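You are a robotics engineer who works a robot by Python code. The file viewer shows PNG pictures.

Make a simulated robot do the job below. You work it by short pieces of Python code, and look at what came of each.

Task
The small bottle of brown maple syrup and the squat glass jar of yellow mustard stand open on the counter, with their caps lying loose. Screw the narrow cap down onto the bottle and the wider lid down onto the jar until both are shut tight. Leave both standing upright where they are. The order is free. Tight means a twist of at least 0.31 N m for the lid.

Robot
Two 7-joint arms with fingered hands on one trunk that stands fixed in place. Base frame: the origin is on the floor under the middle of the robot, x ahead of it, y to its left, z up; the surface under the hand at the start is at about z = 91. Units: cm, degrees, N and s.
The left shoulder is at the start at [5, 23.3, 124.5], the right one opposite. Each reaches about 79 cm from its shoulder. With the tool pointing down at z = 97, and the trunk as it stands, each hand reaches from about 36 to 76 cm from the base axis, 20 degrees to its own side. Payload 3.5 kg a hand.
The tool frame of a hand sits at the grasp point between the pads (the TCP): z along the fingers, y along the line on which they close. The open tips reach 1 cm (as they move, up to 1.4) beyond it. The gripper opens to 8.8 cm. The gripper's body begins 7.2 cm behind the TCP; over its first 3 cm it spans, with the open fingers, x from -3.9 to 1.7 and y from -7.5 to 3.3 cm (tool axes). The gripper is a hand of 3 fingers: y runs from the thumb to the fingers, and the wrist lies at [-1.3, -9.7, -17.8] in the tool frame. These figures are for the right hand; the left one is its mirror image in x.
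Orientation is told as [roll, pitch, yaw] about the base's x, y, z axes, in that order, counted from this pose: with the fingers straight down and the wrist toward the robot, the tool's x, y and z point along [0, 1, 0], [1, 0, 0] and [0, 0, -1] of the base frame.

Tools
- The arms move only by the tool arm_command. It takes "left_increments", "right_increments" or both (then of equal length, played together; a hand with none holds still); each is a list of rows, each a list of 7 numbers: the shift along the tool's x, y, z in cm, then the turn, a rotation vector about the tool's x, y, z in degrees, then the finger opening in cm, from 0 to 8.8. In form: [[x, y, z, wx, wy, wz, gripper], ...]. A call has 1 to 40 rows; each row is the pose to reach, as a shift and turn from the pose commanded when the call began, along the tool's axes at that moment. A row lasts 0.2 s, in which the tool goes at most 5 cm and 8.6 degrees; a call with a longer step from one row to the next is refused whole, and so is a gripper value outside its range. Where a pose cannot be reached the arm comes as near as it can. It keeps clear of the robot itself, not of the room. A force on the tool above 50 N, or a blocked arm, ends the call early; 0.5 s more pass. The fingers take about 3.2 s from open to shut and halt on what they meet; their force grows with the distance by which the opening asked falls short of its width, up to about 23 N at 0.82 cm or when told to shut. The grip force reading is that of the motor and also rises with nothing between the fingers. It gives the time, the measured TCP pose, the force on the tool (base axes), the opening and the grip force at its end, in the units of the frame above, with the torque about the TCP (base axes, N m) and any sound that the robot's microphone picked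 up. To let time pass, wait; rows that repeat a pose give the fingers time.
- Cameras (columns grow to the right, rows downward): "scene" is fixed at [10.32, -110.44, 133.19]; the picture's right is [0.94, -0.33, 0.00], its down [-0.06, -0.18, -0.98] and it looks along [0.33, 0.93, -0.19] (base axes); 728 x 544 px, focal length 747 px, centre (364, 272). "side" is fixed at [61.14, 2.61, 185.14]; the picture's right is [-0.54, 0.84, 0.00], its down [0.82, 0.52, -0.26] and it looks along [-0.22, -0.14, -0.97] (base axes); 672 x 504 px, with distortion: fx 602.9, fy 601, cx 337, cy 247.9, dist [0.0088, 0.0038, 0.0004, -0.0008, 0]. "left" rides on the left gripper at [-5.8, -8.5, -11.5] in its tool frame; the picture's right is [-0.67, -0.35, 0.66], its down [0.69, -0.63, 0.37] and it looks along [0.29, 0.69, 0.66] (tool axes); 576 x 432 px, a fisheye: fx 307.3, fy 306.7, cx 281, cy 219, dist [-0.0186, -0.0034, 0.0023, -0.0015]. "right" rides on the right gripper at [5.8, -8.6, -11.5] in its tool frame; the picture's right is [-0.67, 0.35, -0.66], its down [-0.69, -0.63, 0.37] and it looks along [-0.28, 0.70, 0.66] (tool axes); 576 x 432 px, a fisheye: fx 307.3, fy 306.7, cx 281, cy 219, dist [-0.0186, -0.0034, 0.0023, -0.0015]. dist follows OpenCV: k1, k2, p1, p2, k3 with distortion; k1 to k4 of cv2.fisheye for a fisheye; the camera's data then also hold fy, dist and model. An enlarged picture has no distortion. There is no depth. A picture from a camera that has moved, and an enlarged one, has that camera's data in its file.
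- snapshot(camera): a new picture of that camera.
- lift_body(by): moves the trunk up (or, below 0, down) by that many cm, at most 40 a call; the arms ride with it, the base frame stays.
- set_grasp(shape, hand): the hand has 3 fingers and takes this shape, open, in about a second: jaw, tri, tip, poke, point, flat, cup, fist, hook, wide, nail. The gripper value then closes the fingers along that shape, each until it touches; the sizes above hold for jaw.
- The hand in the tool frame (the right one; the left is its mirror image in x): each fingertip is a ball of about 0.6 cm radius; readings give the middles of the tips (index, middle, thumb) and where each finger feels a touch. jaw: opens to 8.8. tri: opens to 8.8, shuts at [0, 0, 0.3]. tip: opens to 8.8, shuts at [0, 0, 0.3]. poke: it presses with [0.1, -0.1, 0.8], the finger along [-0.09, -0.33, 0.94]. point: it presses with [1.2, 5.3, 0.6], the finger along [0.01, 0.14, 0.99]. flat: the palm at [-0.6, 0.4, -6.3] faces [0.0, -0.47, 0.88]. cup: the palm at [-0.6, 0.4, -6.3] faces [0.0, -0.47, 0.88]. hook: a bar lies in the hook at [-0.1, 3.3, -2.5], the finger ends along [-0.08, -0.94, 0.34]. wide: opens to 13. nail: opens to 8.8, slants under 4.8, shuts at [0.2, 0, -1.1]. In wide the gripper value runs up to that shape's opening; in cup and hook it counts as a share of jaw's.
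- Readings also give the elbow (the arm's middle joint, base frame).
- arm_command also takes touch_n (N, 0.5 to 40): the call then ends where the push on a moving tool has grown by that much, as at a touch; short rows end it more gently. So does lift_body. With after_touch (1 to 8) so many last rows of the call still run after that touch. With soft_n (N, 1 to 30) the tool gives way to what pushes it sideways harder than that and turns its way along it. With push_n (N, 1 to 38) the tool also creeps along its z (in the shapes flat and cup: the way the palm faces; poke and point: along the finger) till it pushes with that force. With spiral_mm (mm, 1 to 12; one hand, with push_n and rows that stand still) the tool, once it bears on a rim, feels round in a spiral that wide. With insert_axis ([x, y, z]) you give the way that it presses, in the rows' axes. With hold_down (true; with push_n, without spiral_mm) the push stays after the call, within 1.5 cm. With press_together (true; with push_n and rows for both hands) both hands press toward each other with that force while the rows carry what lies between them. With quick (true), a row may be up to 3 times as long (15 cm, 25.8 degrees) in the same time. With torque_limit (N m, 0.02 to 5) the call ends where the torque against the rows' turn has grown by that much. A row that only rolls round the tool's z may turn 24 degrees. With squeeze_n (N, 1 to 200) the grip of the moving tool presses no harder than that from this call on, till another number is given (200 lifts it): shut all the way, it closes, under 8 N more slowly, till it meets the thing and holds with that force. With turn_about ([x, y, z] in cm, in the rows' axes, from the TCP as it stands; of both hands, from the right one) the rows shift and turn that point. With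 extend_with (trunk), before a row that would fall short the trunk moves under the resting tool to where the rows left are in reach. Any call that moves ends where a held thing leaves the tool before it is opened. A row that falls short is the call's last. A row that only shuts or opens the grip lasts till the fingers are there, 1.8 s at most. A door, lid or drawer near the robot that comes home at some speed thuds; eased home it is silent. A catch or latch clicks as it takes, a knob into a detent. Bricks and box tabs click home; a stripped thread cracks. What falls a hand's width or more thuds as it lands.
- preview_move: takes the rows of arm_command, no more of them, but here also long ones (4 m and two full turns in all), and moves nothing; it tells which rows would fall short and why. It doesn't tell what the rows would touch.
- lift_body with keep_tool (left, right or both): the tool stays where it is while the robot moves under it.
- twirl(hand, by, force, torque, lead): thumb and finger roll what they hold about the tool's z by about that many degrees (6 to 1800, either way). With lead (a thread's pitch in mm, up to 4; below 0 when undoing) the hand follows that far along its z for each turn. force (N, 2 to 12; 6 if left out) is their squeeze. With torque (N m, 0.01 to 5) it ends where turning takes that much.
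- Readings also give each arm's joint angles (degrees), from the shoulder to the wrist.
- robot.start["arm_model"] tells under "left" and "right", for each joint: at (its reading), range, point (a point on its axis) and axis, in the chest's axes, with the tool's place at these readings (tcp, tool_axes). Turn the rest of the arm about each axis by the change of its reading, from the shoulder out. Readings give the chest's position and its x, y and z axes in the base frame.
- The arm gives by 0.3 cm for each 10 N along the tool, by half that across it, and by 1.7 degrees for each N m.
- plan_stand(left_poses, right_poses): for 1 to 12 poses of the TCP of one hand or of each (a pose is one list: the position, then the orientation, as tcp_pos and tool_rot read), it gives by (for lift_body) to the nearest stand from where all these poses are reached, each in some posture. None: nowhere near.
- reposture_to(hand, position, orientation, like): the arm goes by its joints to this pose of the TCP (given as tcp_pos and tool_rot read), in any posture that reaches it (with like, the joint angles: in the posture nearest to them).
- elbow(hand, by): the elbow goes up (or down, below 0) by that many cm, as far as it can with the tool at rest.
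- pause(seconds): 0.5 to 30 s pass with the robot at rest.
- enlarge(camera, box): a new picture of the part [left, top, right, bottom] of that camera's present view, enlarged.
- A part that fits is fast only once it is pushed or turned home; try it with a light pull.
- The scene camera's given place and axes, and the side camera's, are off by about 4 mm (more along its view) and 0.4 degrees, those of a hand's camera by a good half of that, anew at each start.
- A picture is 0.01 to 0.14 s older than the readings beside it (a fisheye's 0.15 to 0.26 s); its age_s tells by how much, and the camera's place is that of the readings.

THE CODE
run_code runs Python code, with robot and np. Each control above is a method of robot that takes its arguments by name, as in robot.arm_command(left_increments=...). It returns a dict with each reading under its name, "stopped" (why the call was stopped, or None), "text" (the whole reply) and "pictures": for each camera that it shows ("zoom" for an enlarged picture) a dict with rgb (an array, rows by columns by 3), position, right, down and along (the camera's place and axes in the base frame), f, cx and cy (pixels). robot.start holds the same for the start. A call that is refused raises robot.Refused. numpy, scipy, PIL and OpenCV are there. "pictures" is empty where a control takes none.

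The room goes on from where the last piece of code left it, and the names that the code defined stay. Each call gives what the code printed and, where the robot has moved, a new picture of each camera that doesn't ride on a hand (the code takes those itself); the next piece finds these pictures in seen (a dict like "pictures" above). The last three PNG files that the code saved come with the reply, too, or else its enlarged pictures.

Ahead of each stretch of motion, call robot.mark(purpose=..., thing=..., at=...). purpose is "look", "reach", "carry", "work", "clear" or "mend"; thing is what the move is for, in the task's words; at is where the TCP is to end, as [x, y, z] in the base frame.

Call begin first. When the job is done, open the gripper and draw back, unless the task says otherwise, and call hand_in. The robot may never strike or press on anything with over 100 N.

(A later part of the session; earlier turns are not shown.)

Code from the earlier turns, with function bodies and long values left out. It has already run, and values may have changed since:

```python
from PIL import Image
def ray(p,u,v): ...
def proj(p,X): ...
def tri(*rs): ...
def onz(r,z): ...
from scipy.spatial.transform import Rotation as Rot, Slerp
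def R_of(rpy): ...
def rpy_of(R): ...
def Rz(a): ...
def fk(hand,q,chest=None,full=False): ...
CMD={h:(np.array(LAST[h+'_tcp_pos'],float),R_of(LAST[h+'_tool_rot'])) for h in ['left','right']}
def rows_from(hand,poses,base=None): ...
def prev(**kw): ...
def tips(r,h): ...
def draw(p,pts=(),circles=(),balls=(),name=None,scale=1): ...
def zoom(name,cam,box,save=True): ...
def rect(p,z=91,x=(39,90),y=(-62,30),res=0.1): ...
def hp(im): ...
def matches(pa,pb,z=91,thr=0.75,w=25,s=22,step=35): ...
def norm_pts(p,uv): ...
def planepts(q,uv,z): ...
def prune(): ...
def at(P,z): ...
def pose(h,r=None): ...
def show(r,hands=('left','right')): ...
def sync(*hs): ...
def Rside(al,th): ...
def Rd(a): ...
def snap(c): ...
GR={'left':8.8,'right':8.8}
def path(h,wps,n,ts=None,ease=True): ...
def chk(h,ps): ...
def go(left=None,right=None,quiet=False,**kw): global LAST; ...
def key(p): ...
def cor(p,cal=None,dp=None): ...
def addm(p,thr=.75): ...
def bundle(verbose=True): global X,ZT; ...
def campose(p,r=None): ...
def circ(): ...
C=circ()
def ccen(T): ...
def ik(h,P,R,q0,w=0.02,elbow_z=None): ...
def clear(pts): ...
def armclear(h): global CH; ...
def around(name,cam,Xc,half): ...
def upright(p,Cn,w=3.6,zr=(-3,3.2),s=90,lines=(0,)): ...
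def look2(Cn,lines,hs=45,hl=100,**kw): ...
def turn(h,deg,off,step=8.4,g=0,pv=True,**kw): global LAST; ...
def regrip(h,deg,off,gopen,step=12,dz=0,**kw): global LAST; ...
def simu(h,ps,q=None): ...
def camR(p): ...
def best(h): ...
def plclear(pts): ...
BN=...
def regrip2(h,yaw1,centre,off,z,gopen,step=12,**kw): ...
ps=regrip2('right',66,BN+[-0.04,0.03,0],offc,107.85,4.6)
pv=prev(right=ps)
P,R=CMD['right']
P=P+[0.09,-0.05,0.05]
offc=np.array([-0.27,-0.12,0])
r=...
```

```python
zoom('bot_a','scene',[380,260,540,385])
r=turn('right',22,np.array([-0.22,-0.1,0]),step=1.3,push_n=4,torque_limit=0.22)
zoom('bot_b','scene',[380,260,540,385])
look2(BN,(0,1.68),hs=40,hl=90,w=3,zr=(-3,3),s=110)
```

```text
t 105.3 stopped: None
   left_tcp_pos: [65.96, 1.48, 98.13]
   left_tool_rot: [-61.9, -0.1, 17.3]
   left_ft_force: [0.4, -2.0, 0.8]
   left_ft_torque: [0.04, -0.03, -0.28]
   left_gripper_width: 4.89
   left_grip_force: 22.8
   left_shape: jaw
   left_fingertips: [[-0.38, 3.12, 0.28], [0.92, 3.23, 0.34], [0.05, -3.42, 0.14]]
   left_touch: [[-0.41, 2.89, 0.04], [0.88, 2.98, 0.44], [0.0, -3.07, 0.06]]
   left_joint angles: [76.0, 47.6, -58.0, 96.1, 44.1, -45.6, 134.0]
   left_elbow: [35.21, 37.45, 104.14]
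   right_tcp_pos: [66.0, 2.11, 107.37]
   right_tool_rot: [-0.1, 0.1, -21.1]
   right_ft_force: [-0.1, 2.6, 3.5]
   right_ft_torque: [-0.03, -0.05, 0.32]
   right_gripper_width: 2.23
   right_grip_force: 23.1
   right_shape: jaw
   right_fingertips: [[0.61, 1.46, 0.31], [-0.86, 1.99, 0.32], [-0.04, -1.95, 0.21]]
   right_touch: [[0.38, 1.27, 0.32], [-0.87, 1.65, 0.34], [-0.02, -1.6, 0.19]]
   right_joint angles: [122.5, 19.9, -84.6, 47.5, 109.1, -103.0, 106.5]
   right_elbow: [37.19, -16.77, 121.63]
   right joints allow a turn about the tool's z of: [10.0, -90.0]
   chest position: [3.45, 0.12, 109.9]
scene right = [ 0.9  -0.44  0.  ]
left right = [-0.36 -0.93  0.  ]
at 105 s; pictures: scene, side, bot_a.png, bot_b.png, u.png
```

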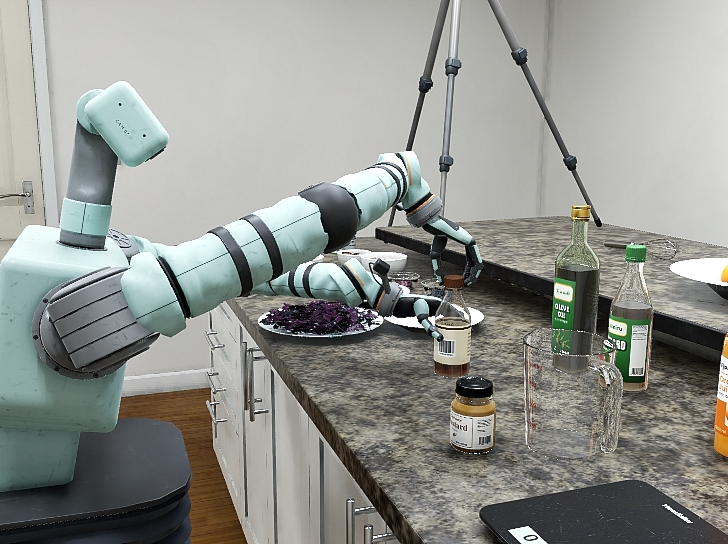

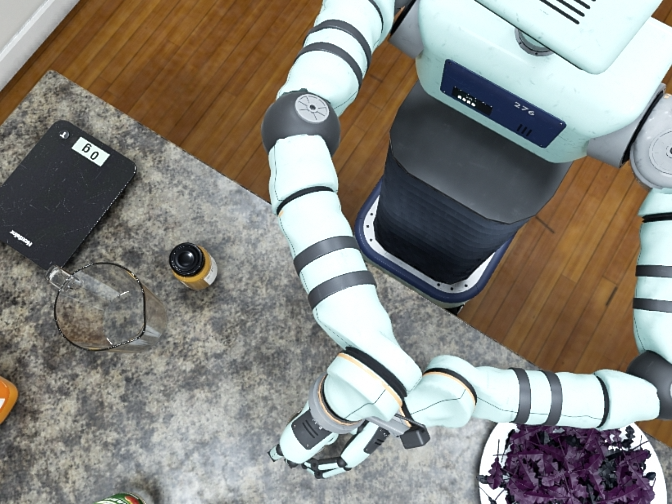

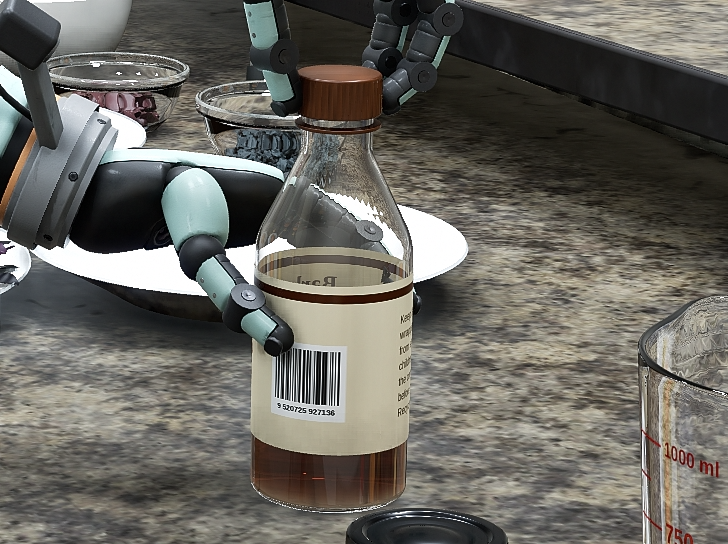

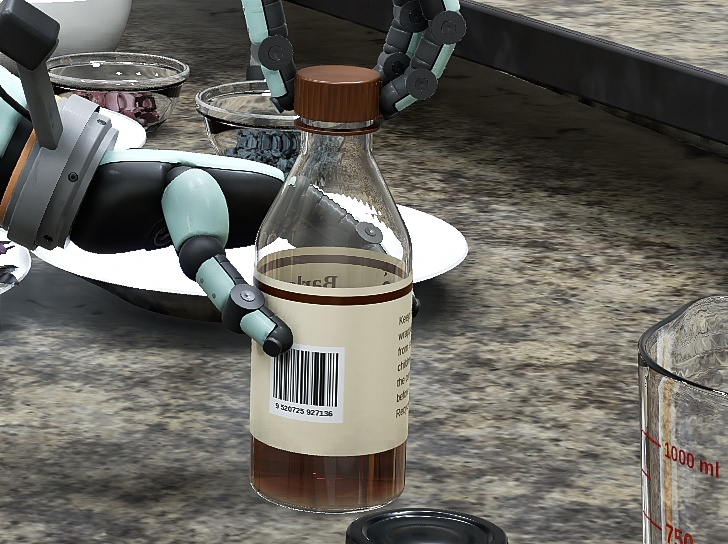

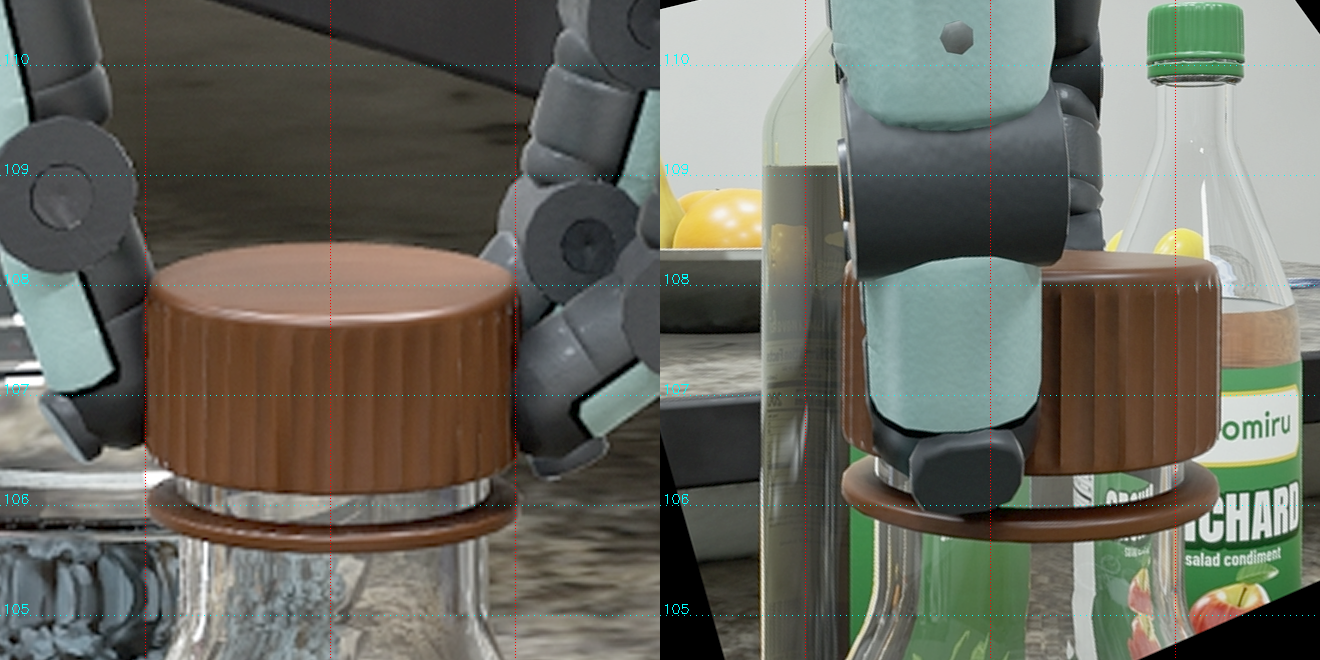

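```python
for h in('left','right'): CMD[h]=best(h)
Pr,Rr_=CMD['right'];Pl,Rl=CMD['left']
GR['right']=5.5;GR['left']=8.8
pr=[(Pr,Rr_,5.5)]+path('right',[(Pr+[-0.2,0,3],Rr_,6.5),([56,-6,116],Rd(0),8.8)],12,ts=[.3,1])
pl=[(Pl,Rl,0)]+[(Pl,Rl,8.8)]*7+path('left',[(Pl-14*Rl[:,2],Rl,8.8)],8)
pr+=[pr[-1]]*(len(pl)-len(pr))
print(chk('right',pr),chk('left',pl));pv=prev(left=pl,right=pr)
if 'every row' in pv['text']:
    robot.mark(purpose='clear',thing='bottle of maple syrup',at=[56,-6,116])
    r=go(left=pl,right=pr)
    draw(cor(zoom('f1','scene',[370,255,650,470],0)),circles=[C[5],C[8]],name='f1')
    Image.fromarray(snap('left')['rgb']).resize((1152,864),Image.LANCZOS).save('l.png')
    look2(BN,(0,1.68),hs=40,hl=60,w=3,zr=(-3,3),s=110)
```

```text
[2.84 3.35] [2.33 0.  ]
every row is in reach
left fingertips at the last pose, as now bent (base frame): [[65.3, 13.7, 105.0], [65.3, 14.4, 103.8], [59.0, 12.0, 104.7]]
right fingertips at the last pose, as now bent (base frame): [[57.4, -5.4, 115.6], [57.8, -6.9, 115.6], [54.0, -6.0, 115.7]]
t 111.4 stopped: None
   left_tcp_pos: [62.2, 13.28, 104.93]
   left_tool_rot: [-61.9, 0.0, 17.9]
   left_ft_force: [-0.6, -0.6, 0.5]
   left_ft_torque: [0.02, 0.02, 0.0]
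   left_gripper_width: 8.28
   left_grip_force: 0.0
   left_shape: jaw
   left_fingertips: [[-0.44, 4.94, 0.3], [0.87, 5.02, 0.25], [0.0, -5.11, 0.08]]
   left_joint angles: [76.5, 73.0, -56.0, 109.6, 62.3, -38.6, 125.1]
   left_elbow: [28.34, 47.02, 110.76]
   right_tcp_pos: [55.84, -5.93, 116.05]
   right_tool_rot: [0.4, -0.1, -0.6]
   right_ft_force: [-1.0, -0.3, 0.7]
   right_ft_torque: [0.03, -0.01, -0.01]
   right_gripper_width: 8.41
   right_grip_force: 0.0
   right_shape: jaw
   right_fingertips: [[0.54, 5.01, 0.16], [-0.84, 5.0, 0.43], [-0.01, -4.99, 0.11]]
   right_joint angles: [125.5, 51.8, -75.0, 90.7, 118.1, -106.0, 101.6]
   right_elbow: [33.71, -32.53, 126.87]
   left joints allow a turn about the tool's z of: [360.0, -100.0]
   right joints allow a turn about the tool's z of: [70.0, -110.0]
   chest position: [3.46, 0.13, 110.0]
scene right = [ 0.9  -0.44  0.  ]
left right = [-0.75 -0.67  0.  ]
at 111 s; pictures: scene, side, f1.png, l.png, u.png
```

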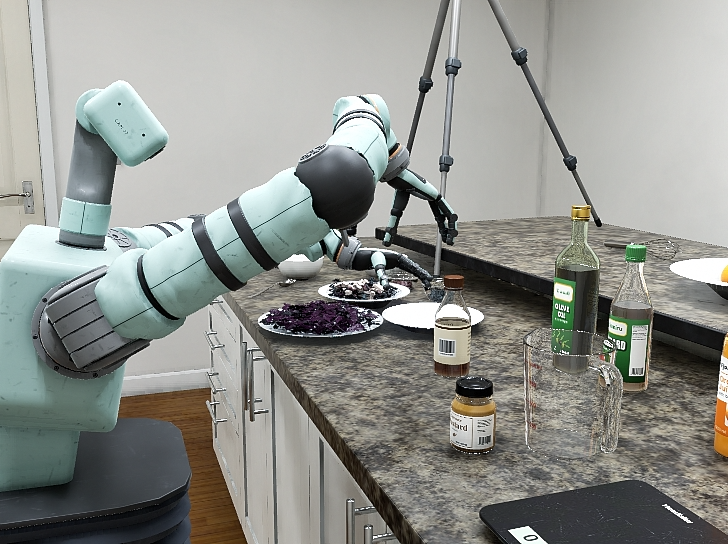

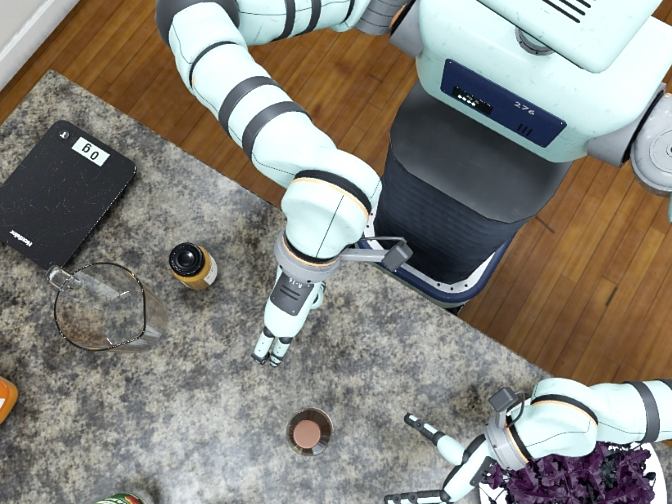

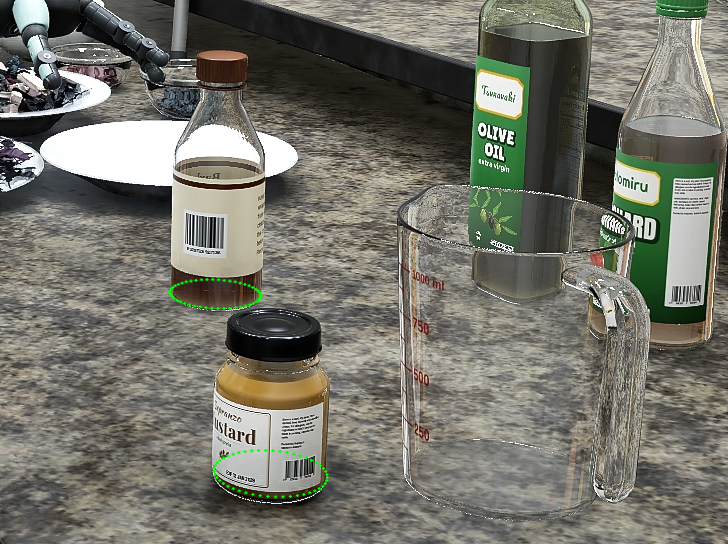

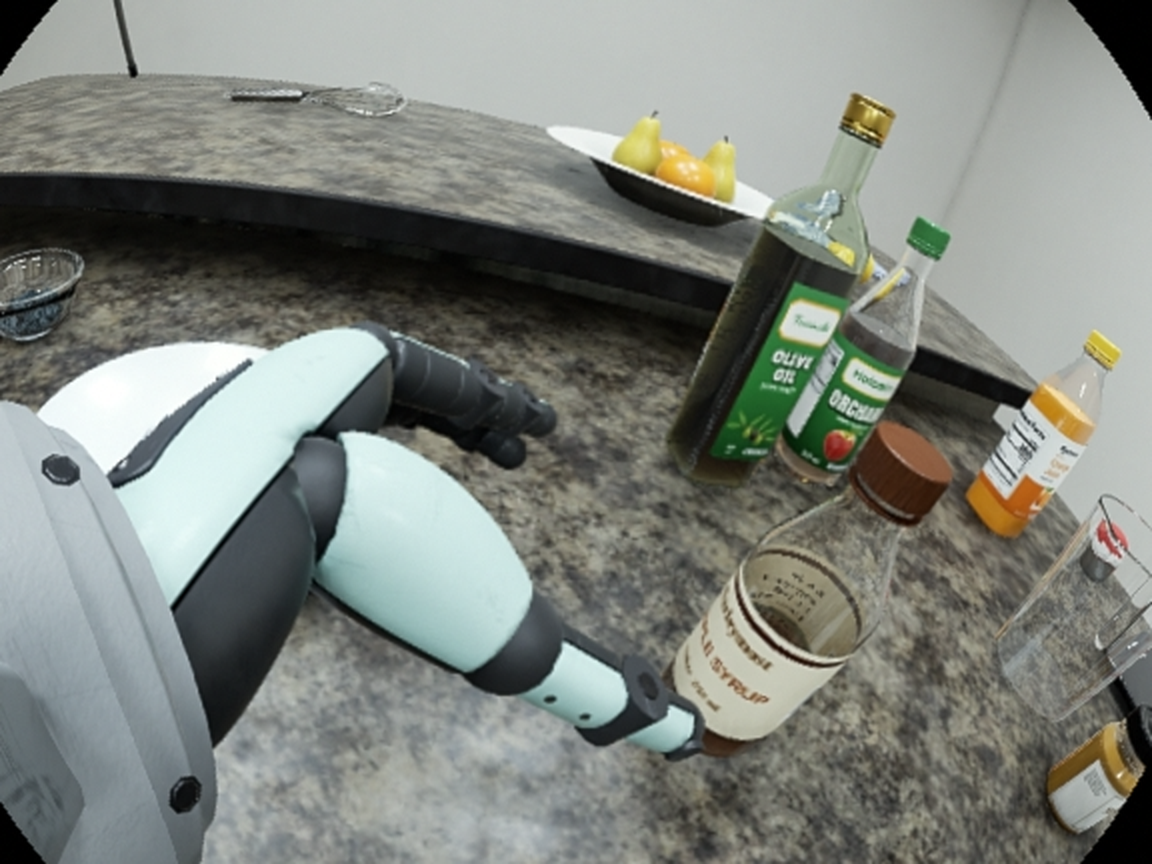

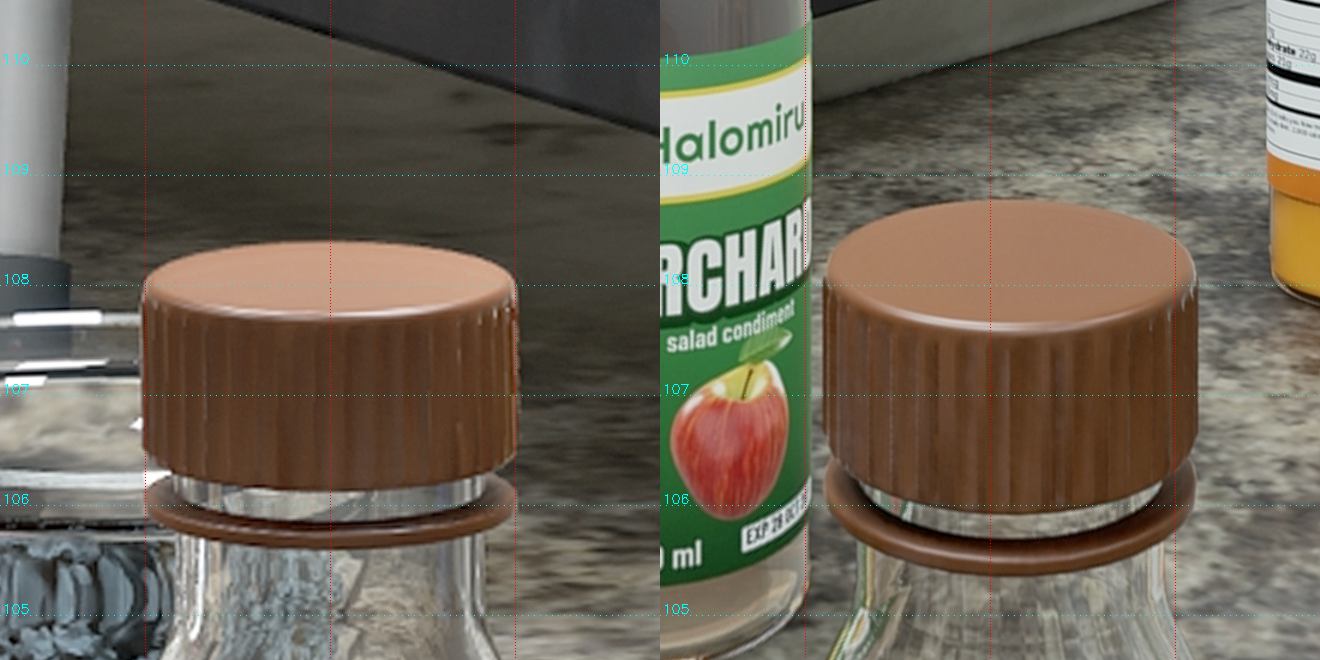

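Request:
hand_in()

```text
Handed in.
```

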